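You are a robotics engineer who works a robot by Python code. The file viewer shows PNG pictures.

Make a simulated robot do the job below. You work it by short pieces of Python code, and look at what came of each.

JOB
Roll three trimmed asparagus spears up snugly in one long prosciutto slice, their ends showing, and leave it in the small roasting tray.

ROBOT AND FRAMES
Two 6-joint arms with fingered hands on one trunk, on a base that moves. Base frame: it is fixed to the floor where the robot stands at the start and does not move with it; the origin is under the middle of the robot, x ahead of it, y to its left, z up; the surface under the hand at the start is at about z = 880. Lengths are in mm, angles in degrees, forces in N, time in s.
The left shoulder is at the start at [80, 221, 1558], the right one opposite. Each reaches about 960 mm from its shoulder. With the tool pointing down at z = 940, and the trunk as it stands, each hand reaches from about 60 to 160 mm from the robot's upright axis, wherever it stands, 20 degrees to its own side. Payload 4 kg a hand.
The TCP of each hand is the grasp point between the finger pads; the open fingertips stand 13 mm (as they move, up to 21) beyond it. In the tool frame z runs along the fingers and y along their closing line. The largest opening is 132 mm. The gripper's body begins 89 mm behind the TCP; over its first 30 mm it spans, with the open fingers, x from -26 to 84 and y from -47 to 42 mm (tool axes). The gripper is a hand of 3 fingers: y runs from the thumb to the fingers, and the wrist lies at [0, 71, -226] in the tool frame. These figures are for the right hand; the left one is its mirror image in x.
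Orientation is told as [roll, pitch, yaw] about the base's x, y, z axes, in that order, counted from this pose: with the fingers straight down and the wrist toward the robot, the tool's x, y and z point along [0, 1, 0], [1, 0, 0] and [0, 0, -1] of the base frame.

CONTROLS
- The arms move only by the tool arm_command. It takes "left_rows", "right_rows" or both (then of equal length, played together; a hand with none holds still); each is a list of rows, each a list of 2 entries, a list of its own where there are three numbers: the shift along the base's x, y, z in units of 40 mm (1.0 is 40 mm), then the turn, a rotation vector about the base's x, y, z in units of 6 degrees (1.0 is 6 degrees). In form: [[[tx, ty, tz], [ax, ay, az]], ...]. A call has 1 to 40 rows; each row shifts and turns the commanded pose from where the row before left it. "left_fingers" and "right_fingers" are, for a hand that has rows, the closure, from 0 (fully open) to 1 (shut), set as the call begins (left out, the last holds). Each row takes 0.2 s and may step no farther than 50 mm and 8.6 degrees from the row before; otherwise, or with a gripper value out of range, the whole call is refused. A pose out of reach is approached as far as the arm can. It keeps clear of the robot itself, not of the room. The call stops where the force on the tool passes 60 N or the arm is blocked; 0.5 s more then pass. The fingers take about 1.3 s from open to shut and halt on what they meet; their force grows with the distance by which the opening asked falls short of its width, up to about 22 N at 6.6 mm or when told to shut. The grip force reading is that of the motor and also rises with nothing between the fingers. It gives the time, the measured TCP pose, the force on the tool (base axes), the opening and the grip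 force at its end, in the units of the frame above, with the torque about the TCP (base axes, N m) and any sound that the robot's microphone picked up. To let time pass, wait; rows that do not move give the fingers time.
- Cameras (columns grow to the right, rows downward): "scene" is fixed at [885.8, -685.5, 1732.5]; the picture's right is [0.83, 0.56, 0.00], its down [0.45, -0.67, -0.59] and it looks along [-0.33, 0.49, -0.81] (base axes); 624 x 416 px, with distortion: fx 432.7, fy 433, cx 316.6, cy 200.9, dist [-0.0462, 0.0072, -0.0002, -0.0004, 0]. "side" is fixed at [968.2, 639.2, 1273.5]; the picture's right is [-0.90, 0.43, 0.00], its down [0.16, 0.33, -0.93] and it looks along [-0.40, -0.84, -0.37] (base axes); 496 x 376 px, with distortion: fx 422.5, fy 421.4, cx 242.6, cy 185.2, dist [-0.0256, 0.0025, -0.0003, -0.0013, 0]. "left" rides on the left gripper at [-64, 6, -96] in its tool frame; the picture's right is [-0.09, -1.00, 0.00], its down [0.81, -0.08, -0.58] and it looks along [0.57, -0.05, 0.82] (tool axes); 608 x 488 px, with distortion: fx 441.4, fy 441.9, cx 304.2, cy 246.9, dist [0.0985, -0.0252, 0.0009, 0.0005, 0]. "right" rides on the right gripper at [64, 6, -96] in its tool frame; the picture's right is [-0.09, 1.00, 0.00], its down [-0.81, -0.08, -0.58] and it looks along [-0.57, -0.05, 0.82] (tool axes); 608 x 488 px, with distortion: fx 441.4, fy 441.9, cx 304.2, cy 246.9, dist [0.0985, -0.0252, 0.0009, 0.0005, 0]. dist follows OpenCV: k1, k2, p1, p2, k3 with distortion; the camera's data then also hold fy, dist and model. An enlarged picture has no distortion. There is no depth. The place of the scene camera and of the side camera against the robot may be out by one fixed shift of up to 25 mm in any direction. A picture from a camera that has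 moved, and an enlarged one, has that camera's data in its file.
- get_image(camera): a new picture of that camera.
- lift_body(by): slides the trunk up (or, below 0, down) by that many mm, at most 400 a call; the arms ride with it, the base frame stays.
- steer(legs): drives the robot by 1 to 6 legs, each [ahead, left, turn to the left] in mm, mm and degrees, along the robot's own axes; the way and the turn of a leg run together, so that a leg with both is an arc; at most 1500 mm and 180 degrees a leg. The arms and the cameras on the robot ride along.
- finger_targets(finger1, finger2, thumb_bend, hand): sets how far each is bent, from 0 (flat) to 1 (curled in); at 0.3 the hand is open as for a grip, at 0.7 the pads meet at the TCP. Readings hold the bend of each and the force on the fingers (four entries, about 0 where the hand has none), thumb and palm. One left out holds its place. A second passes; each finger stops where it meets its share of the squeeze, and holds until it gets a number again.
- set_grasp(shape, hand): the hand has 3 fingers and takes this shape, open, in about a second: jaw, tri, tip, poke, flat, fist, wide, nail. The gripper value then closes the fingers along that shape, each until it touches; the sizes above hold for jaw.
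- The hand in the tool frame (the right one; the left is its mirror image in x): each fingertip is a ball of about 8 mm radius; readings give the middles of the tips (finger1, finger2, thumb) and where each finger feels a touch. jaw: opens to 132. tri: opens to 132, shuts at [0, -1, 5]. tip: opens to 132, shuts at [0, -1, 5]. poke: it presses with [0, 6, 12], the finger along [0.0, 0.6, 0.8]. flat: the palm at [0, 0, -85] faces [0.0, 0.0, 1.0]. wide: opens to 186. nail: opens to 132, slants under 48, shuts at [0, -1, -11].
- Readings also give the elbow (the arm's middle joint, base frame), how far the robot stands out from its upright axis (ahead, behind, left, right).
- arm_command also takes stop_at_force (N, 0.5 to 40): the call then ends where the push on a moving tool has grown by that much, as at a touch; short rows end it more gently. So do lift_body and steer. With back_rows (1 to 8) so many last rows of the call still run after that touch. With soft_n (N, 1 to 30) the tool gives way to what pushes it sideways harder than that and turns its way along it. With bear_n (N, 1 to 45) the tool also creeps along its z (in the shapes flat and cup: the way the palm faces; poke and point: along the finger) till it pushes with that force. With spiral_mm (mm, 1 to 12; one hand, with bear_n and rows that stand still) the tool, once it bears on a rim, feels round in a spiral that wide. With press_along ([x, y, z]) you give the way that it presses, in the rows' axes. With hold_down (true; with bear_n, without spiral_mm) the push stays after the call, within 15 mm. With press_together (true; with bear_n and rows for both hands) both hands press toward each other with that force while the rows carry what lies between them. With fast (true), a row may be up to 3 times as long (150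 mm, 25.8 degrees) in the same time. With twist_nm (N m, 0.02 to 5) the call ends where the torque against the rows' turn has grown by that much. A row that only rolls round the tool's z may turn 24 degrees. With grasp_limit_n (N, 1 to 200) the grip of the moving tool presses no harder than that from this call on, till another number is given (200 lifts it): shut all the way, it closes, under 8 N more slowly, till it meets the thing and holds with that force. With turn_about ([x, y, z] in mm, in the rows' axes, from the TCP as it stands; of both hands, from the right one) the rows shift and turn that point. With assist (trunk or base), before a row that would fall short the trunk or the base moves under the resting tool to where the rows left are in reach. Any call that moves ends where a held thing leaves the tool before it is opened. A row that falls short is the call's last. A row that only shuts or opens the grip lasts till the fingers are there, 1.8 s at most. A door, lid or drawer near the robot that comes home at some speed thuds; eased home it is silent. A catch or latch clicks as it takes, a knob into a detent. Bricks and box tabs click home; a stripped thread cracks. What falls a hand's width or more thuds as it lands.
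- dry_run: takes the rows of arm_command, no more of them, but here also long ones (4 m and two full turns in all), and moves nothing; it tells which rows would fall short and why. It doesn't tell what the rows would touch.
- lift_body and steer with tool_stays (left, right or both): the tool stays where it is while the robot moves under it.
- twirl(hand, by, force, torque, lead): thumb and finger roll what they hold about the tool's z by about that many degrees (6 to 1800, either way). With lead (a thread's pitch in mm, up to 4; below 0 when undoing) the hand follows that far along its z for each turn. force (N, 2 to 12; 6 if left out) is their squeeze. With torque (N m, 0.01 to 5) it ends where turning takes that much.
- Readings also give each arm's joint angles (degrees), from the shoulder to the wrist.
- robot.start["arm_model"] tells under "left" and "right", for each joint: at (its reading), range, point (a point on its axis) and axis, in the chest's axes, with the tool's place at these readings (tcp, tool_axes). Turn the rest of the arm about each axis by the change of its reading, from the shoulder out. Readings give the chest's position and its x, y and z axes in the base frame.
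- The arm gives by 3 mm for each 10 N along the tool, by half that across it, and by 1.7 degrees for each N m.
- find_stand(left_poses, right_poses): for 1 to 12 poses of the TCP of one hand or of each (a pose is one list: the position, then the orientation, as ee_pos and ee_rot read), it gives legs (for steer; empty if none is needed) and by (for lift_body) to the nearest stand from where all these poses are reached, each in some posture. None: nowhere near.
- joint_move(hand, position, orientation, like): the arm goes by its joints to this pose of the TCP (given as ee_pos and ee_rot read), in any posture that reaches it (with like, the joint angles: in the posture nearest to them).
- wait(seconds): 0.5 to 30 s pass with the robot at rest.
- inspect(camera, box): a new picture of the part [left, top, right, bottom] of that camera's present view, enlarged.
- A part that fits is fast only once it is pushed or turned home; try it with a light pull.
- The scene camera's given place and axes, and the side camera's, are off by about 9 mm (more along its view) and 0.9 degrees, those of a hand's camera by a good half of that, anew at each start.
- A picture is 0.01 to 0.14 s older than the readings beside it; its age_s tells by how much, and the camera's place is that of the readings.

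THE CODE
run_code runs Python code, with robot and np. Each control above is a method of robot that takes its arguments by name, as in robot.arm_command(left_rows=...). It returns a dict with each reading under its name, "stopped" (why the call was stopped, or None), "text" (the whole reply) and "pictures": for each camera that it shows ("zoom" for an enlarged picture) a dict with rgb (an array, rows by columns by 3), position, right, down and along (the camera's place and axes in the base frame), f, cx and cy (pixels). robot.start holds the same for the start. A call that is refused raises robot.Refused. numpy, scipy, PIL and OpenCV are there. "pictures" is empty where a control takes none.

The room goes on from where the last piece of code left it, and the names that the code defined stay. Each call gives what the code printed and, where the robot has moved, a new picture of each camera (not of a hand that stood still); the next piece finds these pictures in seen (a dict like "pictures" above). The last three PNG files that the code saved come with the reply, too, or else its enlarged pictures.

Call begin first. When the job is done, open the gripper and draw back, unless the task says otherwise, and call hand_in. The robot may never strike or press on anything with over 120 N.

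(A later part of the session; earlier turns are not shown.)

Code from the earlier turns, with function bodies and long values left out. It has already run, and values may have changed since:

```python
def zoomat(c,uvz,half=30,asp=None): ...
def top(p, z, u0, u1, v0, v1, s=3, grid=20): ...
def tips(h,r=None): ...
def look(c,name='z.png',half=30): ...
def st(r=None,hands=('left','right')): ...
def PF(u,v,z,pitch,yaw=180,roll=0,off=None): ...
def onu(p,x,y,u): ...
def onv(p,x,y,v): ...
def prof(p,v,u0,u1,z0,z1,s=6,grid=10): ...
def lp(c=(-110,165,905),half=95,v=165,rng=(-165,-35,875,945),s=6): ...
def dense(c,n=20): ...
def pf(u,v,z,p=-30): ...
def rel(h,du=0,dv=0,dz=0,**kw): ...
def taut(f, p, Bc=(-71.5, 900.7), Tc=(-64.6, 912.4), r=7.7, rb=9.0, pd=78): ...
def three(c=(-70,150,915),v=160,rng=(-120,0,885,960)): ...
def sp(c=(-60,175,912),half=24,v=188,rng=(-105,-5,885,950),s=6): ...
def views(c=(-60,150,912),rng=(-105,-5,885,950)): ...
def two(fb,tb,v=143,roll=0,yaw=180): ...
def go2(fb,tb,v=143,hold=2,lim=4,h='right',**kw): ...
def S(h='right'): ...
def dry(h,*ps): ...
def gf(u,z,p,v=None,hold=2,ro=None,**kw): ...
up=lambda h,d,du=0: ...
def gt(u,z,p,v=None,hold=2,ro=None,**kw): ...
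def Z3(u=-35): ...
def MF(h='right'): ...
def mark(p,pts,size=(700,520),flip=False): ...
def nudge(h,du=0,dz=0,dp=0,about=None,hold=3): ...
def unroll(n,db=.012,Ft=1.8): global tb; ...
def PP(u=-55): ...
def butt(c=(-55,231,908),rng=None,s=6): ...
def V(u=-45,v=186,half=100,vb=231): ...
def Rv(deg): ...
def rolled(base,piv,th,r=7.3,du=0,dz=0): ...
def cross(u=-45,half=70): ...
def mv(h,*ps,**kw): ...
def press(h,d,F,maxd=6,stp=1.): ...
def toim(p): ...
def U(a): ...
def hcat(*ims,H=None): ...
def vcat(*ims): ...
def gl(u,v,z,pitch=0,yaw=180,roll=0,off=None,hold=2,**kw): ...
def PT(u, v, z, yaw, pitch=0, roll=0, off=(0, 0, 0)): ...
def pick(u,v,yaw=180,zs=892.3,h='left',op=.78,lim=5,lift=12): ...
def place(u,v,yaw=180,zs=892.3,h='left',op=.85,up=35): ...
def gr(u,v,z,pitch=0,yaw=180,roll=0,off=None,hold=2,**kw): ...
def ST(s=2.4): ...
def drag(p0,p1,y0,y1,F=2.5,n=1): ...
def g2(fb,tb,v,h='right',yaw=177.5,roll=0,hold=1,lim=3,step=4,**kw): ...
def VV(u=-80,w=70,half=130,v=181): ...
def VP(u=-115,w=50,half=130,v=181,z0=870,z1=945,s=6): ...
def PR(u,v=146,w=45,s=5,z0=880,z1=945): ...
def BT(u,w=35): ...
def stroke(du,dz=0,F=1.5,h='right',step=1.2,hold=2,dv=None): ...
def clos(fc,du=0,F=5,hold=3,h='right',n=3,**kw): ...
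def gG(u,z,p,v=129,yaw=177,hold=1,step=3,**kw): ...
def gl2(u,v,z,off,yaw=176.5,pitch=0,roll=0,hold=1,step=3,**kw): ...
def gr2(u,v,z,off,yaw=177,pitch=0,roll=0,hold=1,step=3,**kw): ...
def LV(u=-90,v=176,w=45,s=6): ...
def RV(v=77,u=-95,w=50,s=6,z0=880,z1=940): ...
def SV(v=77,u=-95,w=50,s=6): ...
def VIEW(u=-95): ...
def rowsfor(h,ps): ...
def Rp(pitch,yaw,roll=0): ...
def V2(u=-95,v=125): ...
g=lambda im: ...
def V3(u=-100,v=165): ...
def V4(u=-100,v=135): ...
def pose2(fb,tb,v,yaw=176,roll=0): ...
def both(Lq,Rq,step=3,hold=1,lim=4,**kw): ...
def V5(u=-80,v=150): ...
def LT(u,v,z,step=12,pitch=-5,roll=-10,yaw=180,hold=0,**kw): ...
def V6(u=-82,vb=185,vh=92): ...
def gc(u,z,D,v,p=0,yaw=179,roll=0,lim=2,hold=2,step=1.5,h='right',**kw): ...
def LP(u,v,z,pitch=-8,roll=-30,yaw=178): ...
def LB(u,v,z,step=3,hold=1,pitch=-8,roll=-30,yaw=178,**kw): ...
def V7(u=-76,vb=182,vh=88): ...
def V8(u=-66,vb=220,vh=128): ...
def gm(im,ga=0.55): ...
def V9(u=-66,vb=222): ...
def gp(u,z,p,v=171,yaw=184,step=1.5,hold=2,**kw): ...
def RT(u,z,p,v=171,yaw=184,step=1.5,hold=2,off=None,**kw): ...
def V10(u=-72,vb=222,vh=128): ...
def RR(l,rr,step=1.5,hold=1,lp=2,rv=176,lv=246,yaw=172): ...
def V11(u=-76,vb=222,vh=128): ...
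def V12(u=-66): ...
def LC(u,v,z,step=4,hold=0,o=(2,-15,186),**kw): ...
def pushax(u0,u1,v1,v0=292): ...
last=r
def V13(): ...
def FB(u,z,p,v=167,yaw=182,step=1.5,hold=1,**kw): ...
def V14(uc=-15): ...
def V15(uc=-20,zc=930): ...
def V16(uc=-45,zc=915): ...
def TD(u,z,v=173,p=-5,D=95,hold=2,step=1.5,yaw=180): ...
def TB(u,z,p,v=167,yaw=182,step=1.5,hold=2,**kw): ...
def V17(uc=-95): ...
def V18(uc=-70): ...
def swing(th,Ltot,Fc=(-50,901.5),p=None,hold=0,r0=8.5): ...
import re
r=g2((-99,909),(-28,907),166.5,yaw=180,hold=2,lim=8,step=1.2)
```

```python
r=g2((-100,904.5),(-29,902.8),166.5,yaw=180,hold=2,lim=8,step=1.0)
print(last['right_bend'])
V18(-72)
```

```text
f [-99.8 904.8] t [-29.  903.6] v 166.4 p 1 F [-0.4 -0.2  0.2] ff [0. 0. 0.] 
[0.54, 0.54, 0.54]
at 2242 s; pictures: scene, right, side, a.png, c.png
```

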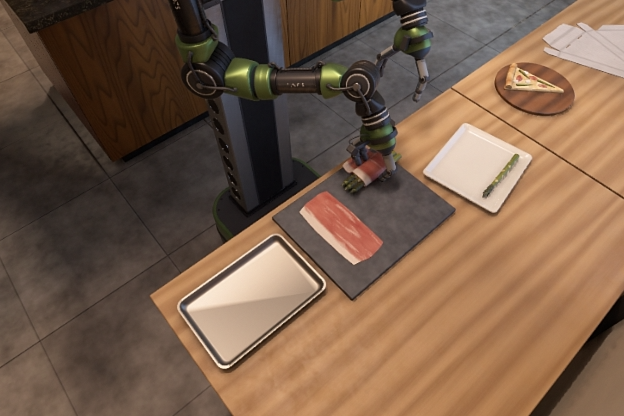

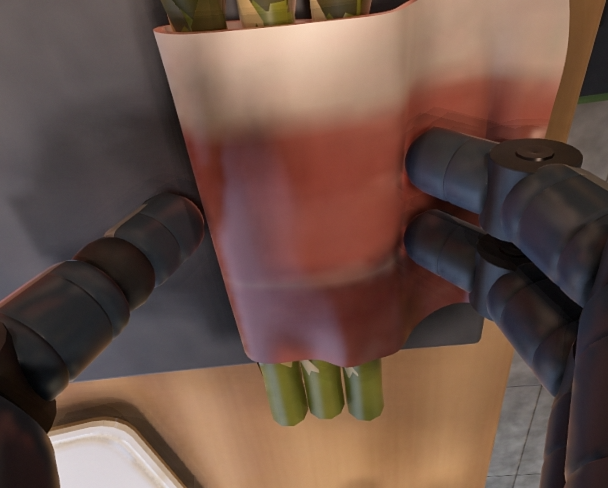

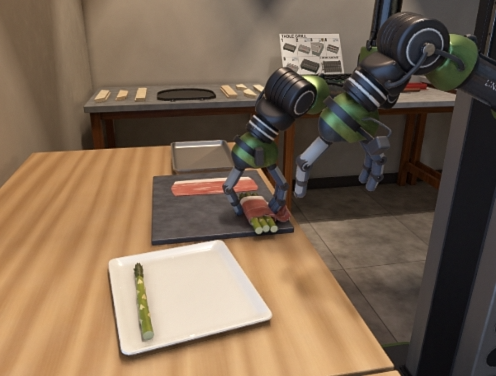

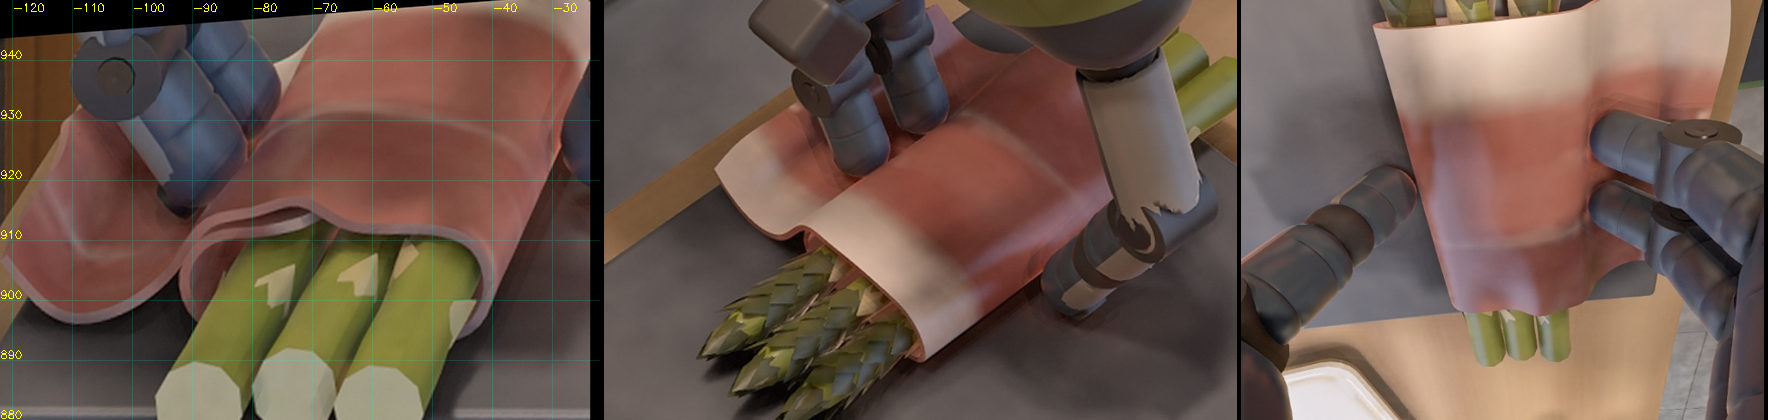

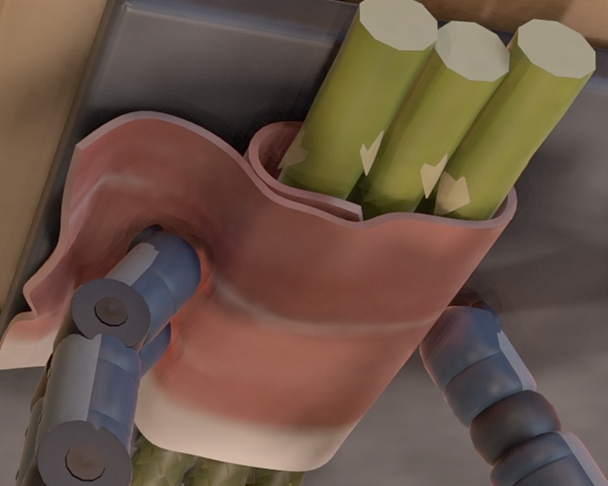

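```python
r=gc(-65,903.5,63,166.5,p=1.5,yaw=180,lim=4,hold=3)
r=gc(-65,903.5,58.5,166.5,p=1.5,yaw=180,lim=4,hold=3)
print(last['right_finger forces'],tips('right').round(1))
V18(-72)
```

```text
f [-96.6 904.3] t [-33.  903.8] v 165.8 D 63.6 F [-0.1  0.2  0.6] g 3.3 
f [-95.9 904.4] t [-33.8 903.5] v 166.4 D 62.1 F [ 0.5 -0.1  1.3] g 4.3 
[0.0, 0.0, 0.0, 0.0, 0.1, 0.1] [[-96.3 155.  904.1]
 [-95.6 178.4 904.8]
 [-33.8 166.4 903.5]]
at 2244 s; pictures: scene, right, side, a.png, c.png
```

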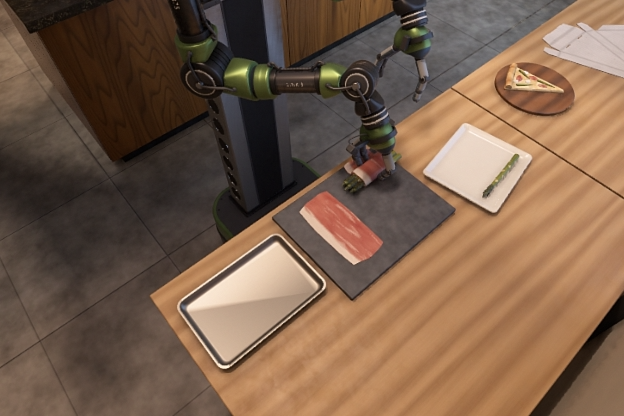

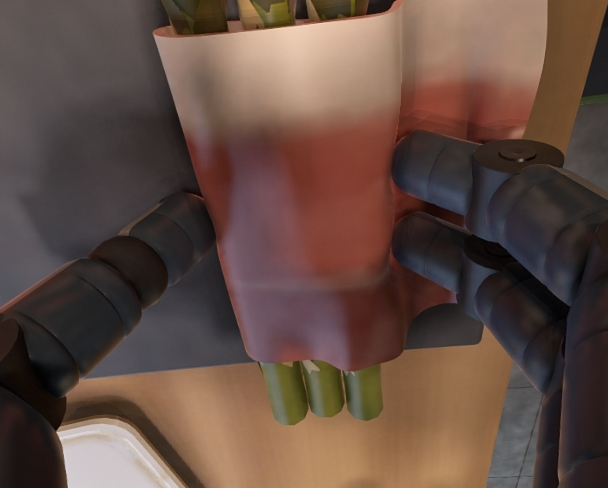

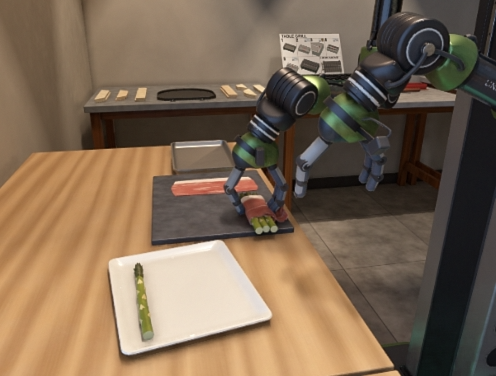

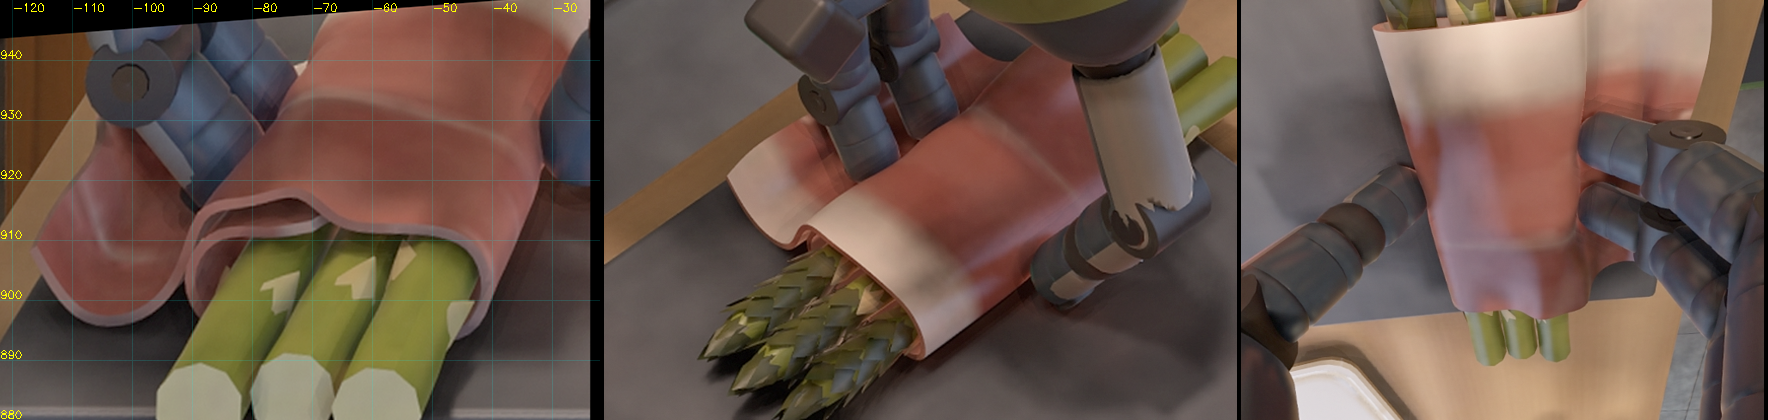

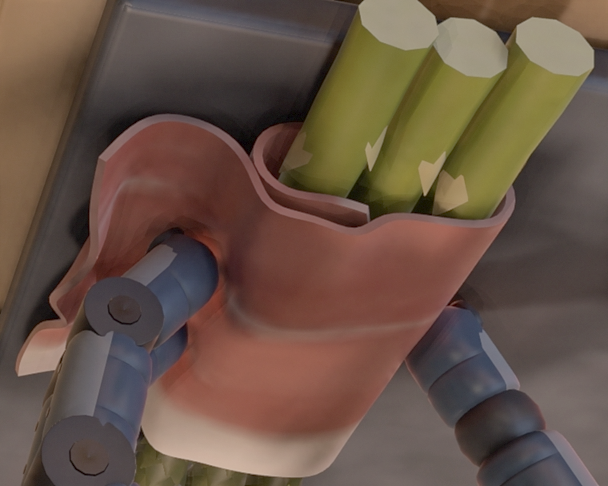

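```python
r=gp(-65,910.5,1.5,v=166.5,yaw=180,step=1.0,hold=4)
V18(-72)
```

```text
f [-93.5 911.4] t [-34.3 910.5] v 166.3 D 59.2 F [ 0.2  0.3 -0.3] g 3.6
at 2246 s; pictures: scene, right, side, a.png, c.png
```

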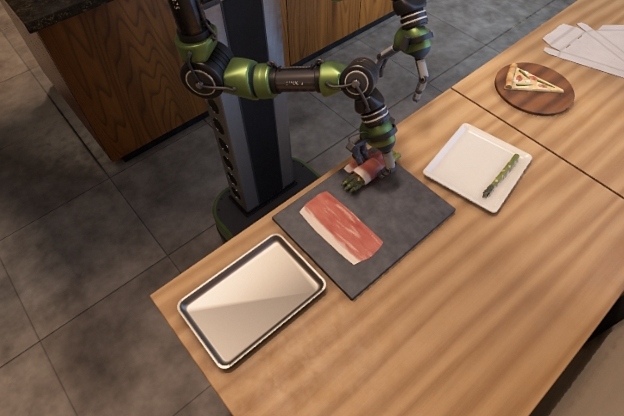

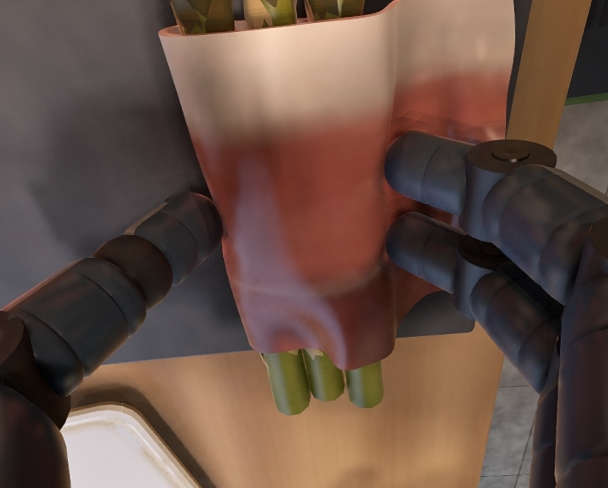

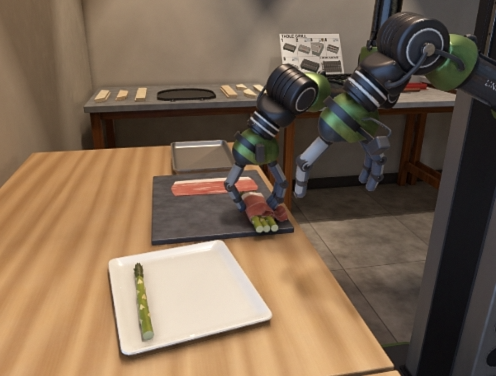

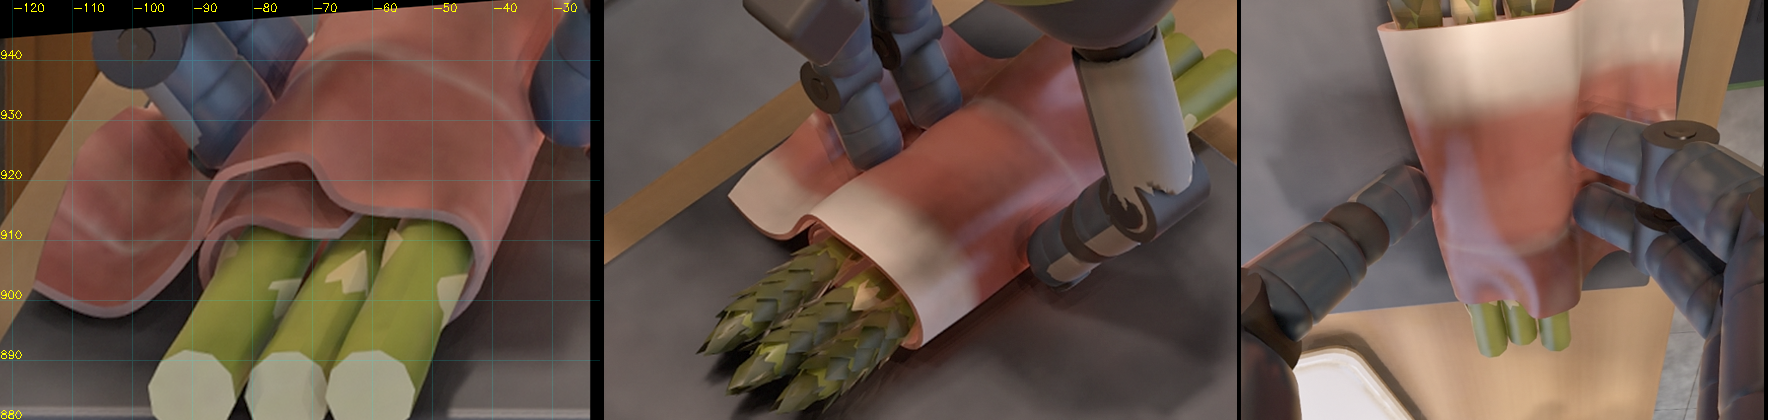

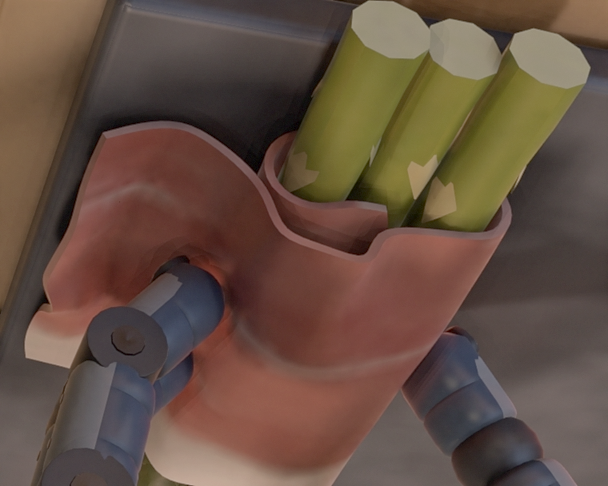

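```python
r=gp(-65,909,1.5,v=166.5,yaw=180,step=1.0,hold=1)
r=gp(-83,909,1.5,v=166.5,yaw=180,step=1.2,hold=2)
V18(-88)
```

```text
f [-93.4 910. ] t [-34.2 909.1] v 166.4 D 59.2 F None g 4.3 
f [-113.1  909.6] t [-53.5 909. ] v 167.8 D 59.6 F [ 0.8 -0.4  1. ] g 3.9
at 2250 s; pictures: scene, right, side, a.png, c.png
```

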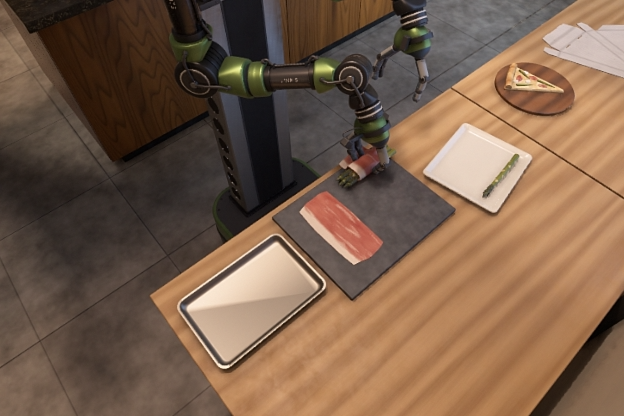

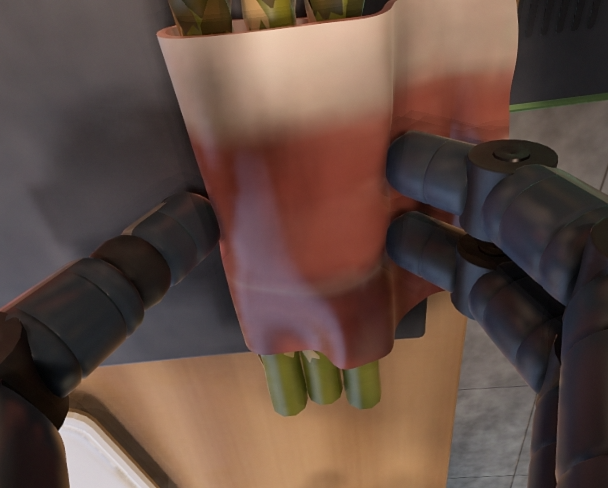

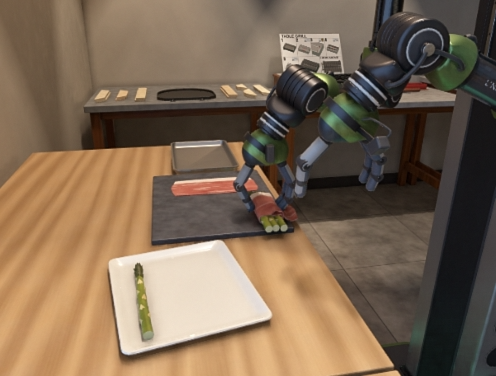

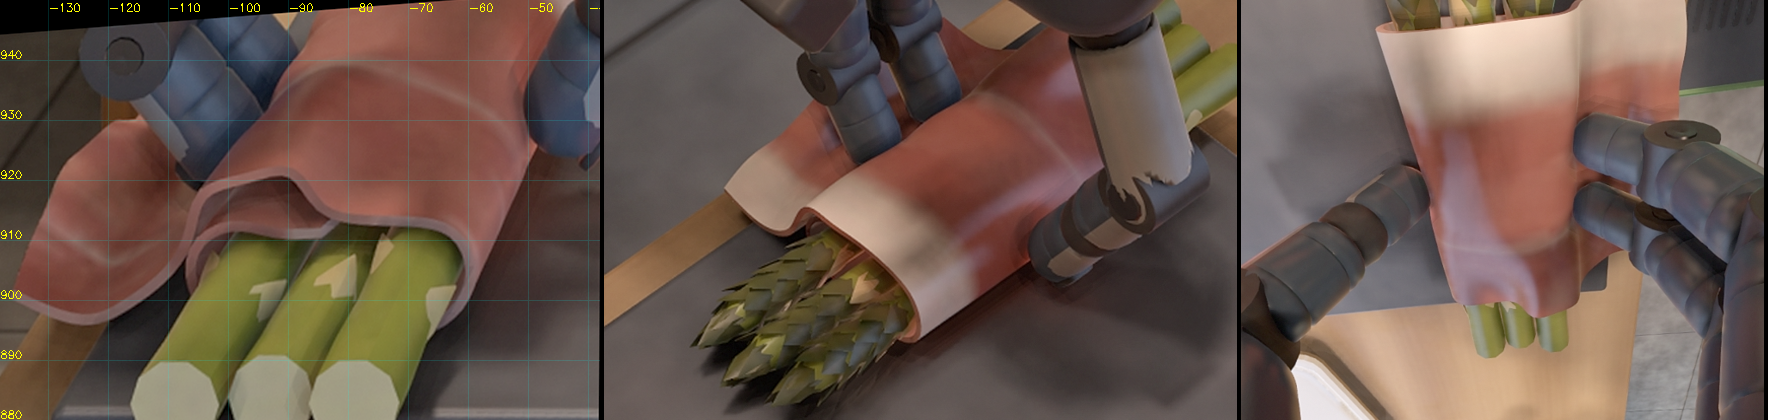

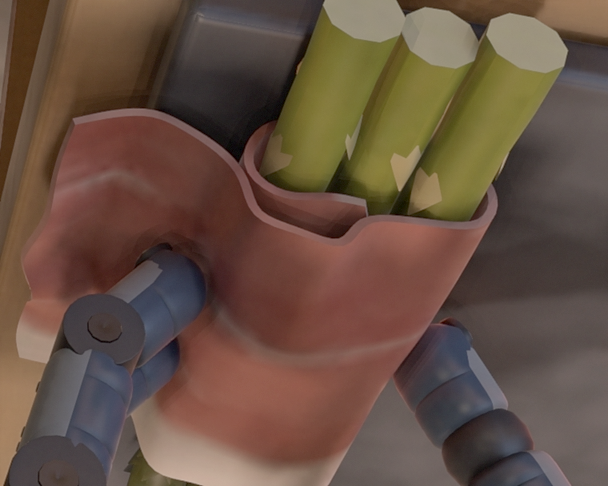

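```python
r=gp(-100,909.3,1.5,v=166.5,yaw=180,step=1.2,hold=2)
V18(-105)
pa=zoomat('scene',(-110,170,895),42)
hcat(top(pa,892.3,-160,-50,60,280,s=3.6,grid=10),top(pa,901,-160,-50,60,280,s=3.6,grid=10),H=792).save('b.png')
```

```text
f [-128.9  909.9] t [-69.3 909.3] v 167.2 D 59.6 F [0.9 0.3 0.4] g 4.3
at 2254 s; pictures: scene, right, side, a.png, c.png, b.png
```

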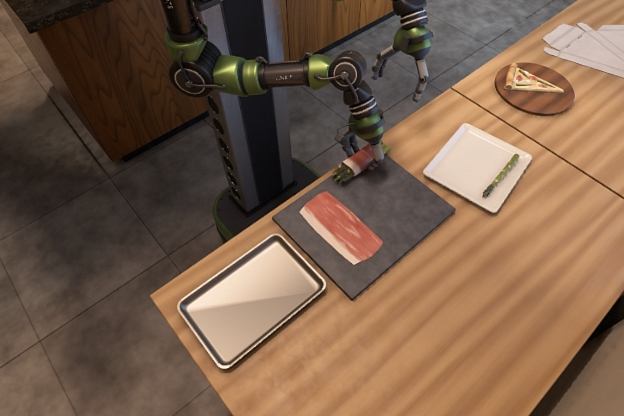

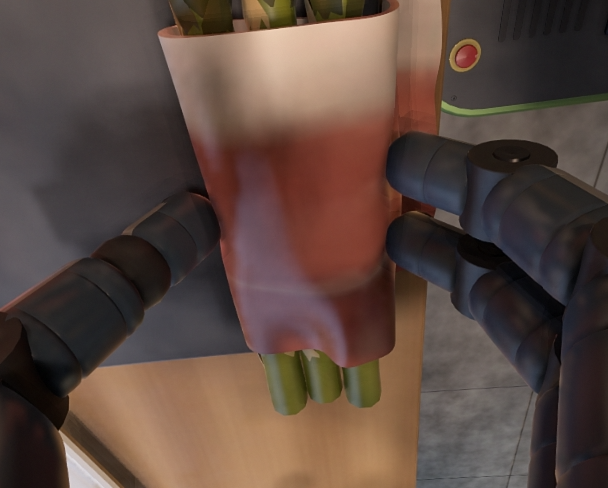

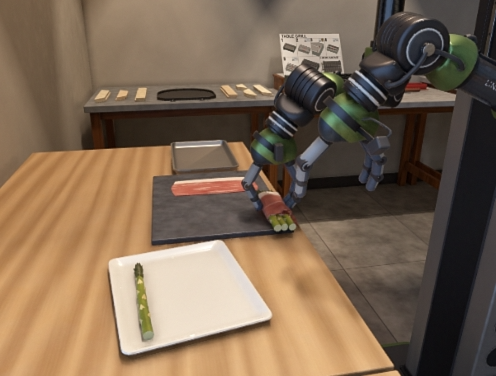

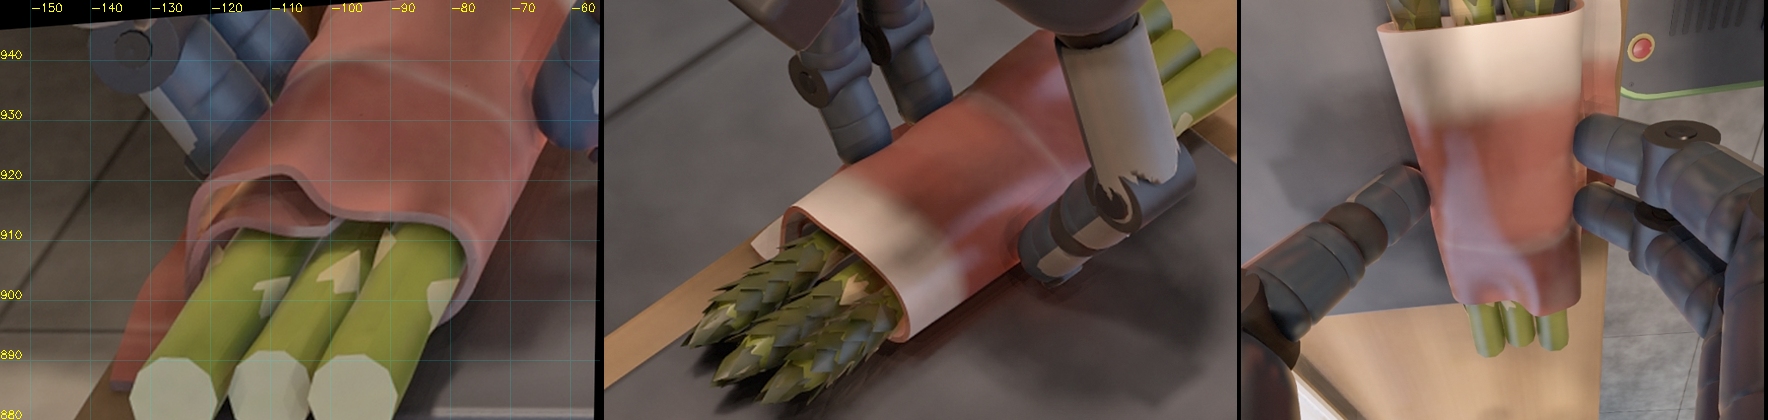

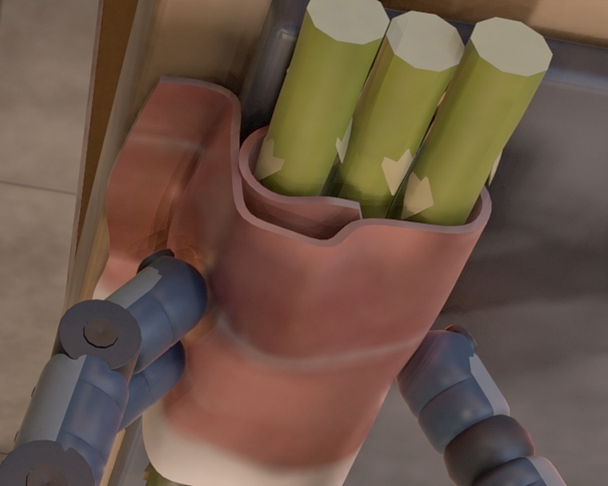

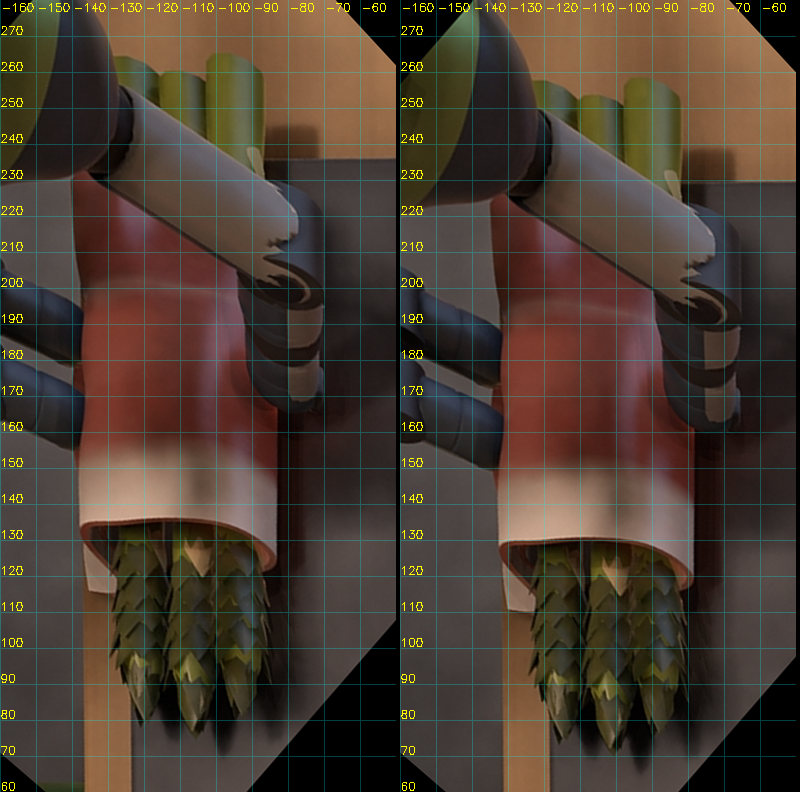

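```python
r=gp(-102,909,1.5,v=166.5,yaw=180,step=1.0,hold=1)
r=gc(-102.5,909,72,166.5,p=1.5,yaw=180,lim=4,hold=4)
V18(-105)
```

```text
f [-132.1  909.3] t [-72.5 908.7] v 165.8 D 59.6 F None g 4.3 
f [-139.8  908.9] t [-67.3 908. ] v 168.7 D 72.5 F [-0.2 -0.2  0.1] g 0.0
at 2257 s; pictures: scene, right, side, a.png, c.png
```

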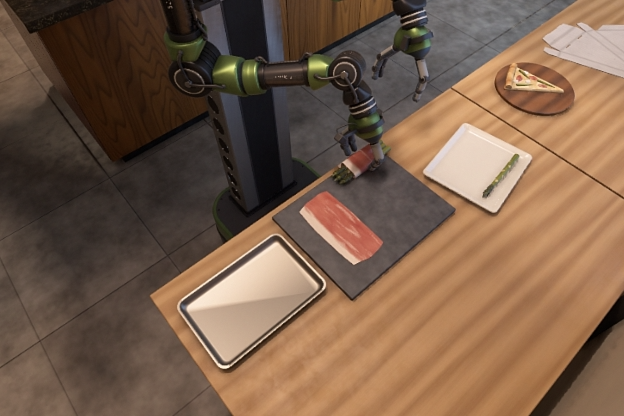

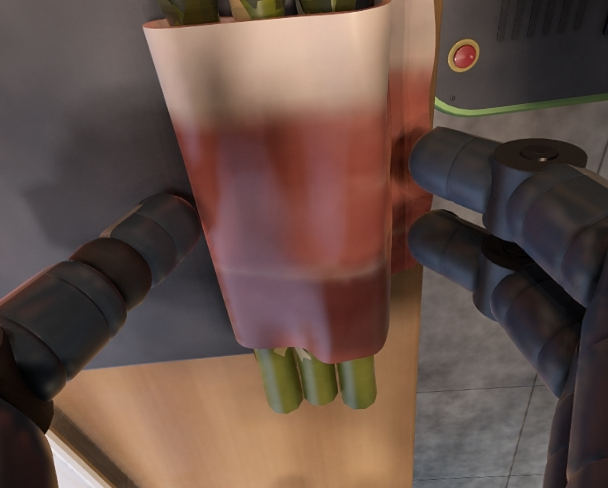

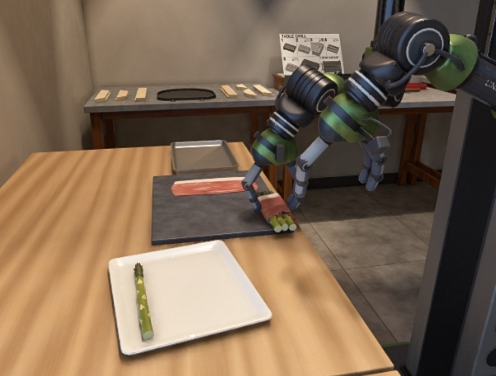

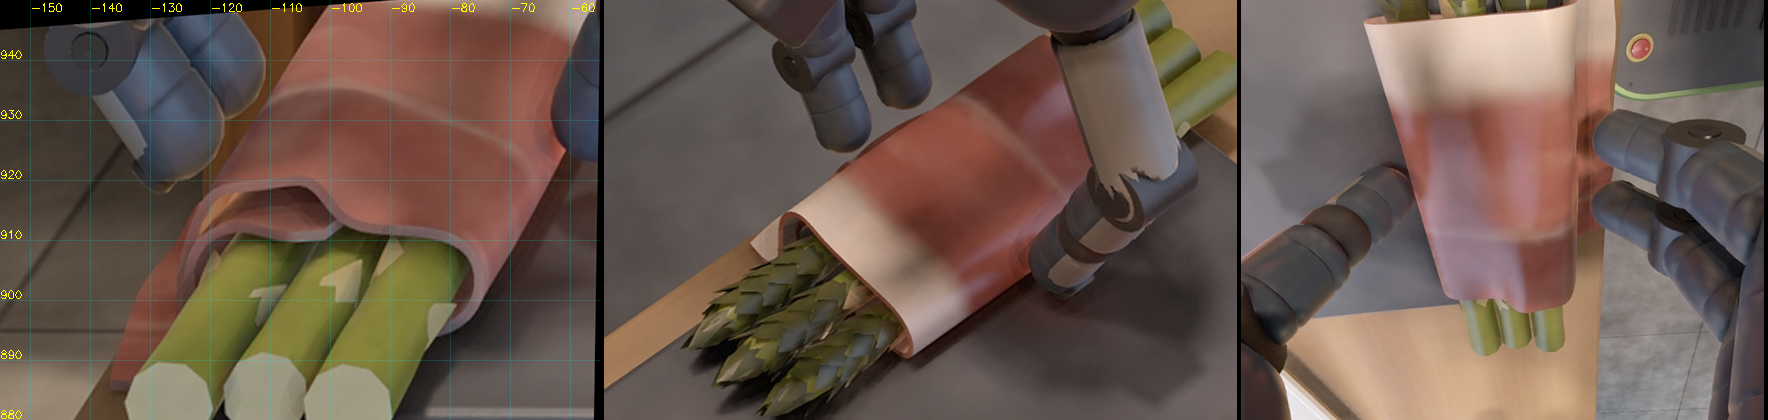

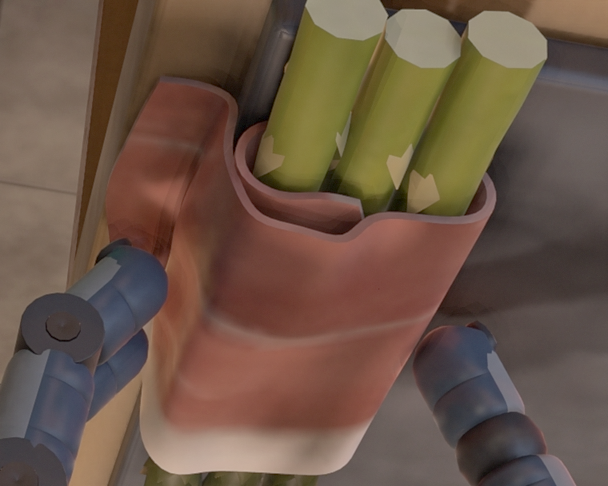

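```python
def TD2(u,z,p=-12,D=85,v=166.5,hold=2,step=1.2):
    return g2((u,z),(u+D*np.cos(np.radians(p)),z-D*np.sin(np.radians(p))),v,yaw=180,hold=hold,lim=8,step=step)
r=TD2(-140,909,step=2,hold=1)
r=TD2(-136.5,900)
for z in (897,895,894,893,892):
    r=TD2(-136,z,step=1)
    if MF('right')[2]>0.9: break
zz=z
V18(-112)
```

```text
f [-140.5  909.8] t [-57.4 927.8] v 166.2 p -12 F [-1.1  0.4 -0.6] ff [0. 0. 0.] 
f [-136.3  898.7] t [-53.2 916.7] v 166.2 p -12 F [-0.1  0.2  0.2] ff [0.1 0.  0. ] 
f [-136.3  896.8] t [-53.2 914.8] v 167.2 p -12 F [0.3 0.2 0.5] ff [0.  0.1 0.1] 
f [-136.   894.3] t [-52.9 912.3] v 166.7 p -12 F [ 0.3 -0.3  0. ] ff [0.1 0.1 0. ] 
f [-134.7  892.7] t [-51.6 910.7] v 165.9 p -12 F [ 0.1 -0.  -0.2] ff [0.1 0.  0.1] 
f [-135.8  891.9] t [-52.7 909.9] v 166.3 p -12 F [ 0.4 -0.2  0.2] ff [0.1 0.  0. ] 
f [-134.6  890.6] t [-51.5 908.6] v 168.4 p -12 F [ 0.3 -0.3  0.3] ff [0.  0.  0.1]
at 2265 s; pictures: scene, right, side, a.png, c.png
```

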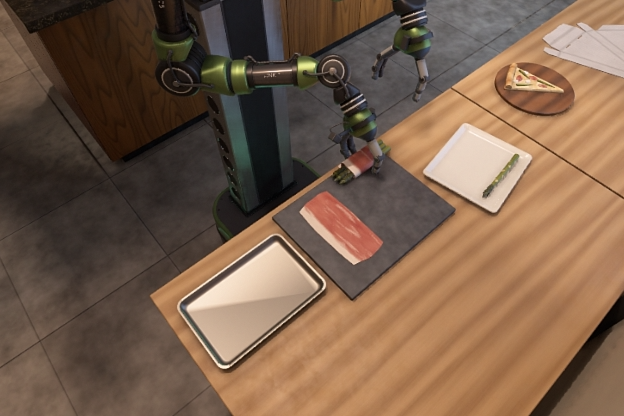

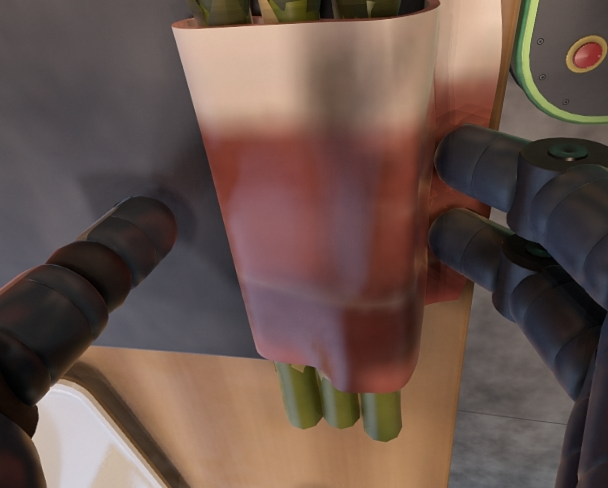

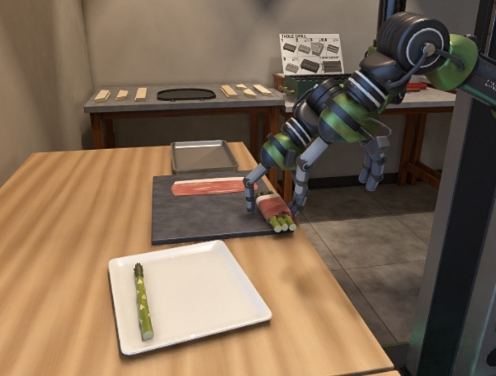

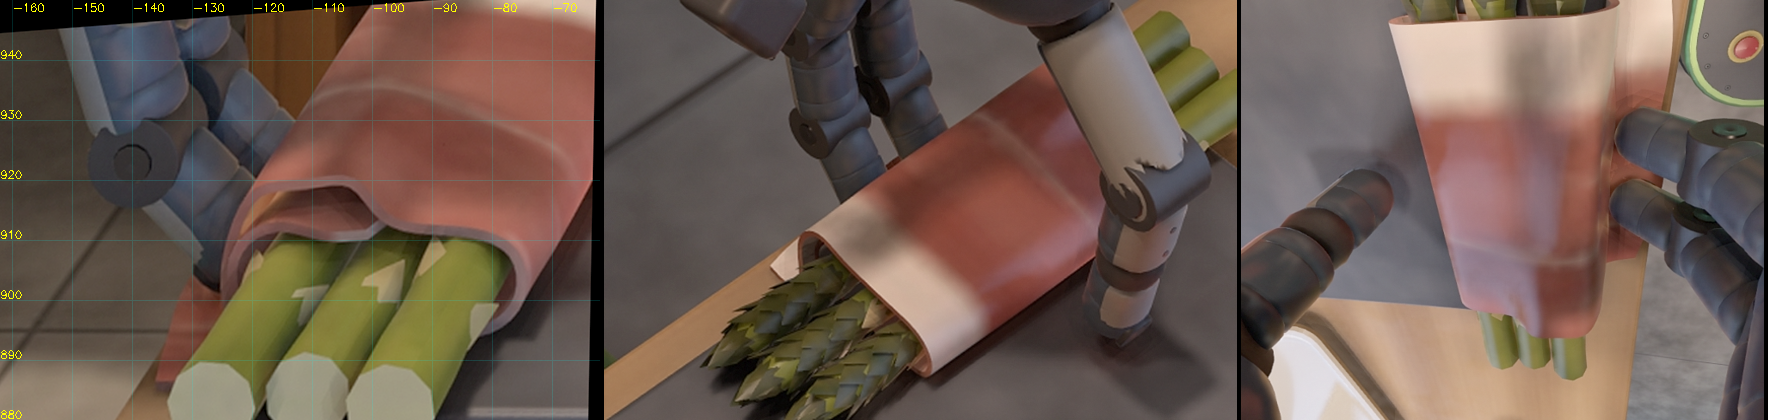

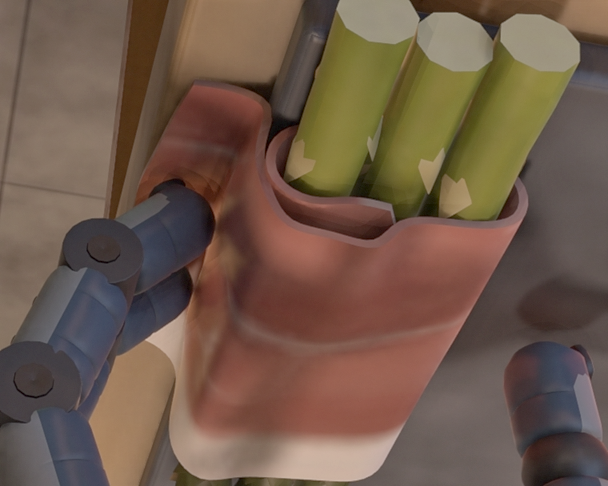

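```python
for z in (891,890,889.2):
    r=TD2(-136,z,step=1)
    if MF('right')[2]>0.9: break
zz=z
r=TD2(-140,zz,step=1)
r=TD2(-144,zz,step=1)
V18(-112)
```

```text
f [-134.5  890.2] t [-51.4 908.2] v 167.9 p -12 F [0.  0.2 0.3] ff [0.  0.1 0. ] 
f [-136.4  890.7] t [-53.2 908.4] v 166.9 p -12 F [-0.1  0.8  2.2] ff [0.1 0.  0. ] 
f [-139.3  889.7] t [-56.6 908.6] v 166.6 p -12 F [0.9 0.4 2.4] ff [0.  0.1 0.1] 
f [-147.1  888. ] t [-61.4 906.1] v 166.8 p -12 F [ 0.2 -0.   1.3] ff [0.1 0.1 0. ]
at 2269 s; pictures: scene, right, side, a.png, c.png
```

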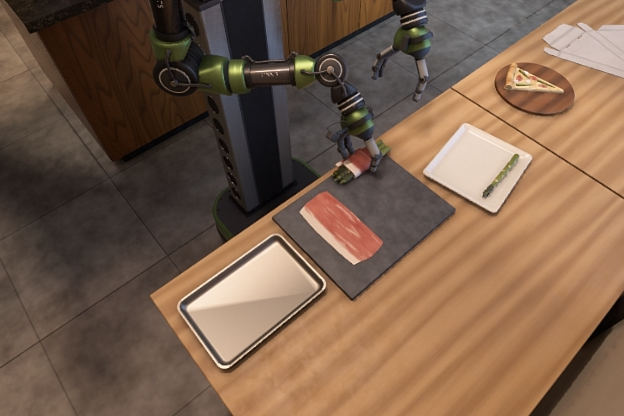

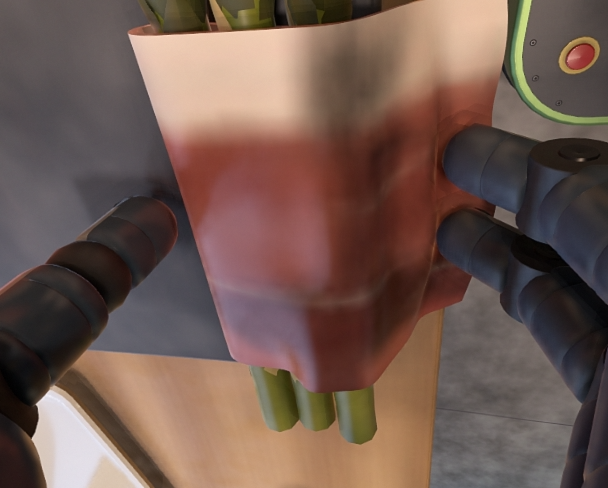

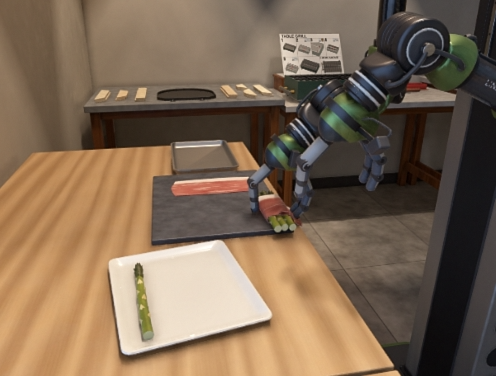

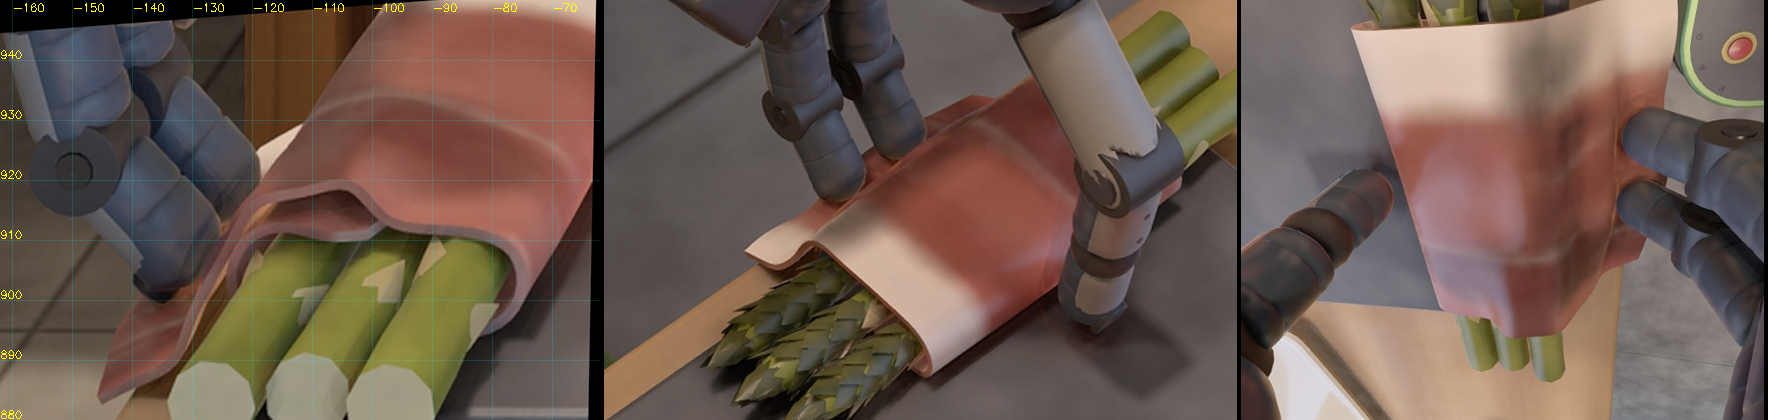

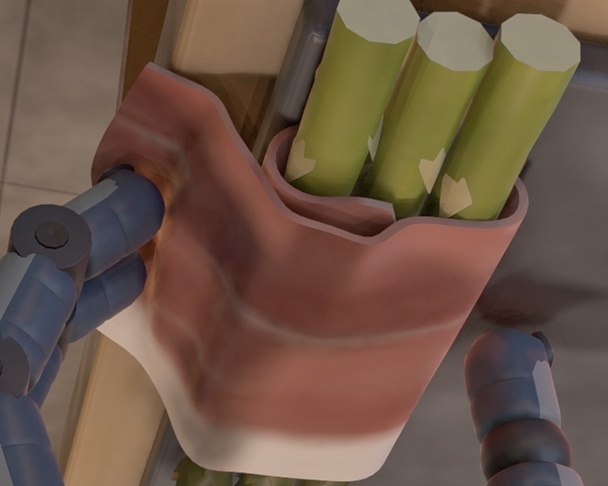

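```python
r=g2((-147,899),(-60,912),166.5,yaw=180,hold=1,lim=8,step=1.2)
r=g2((-141,899),(-61,906),166.5,yaw=180,hold=1,lim=8,step=1.2)
r=g2((-136,897.5),(-63,903.8),166.5,yaw=180,hold=2,lim=8,step=1.0)
V18(-108)
```

```text
f [-146.   898.1] t [-59.1 912. ] v 167.6 p -8 F [-0.1  0.2 -0.6] ff [0. 0. 0.] 
f [-140.6  898.8] t [-61.  906.3] v 166.0 p -5 F [ 0.2 -0.1  0.4] ff [0.  0.1 0. ] 
f [-137.3  896.9] t [-64.4 902.5] v 166.3 p -5 F [-0.1 -0.2 -0.1] ff [0.  0.  0.1]
at 2273 s; pictures: scene, right, side, a.png, c.png
```

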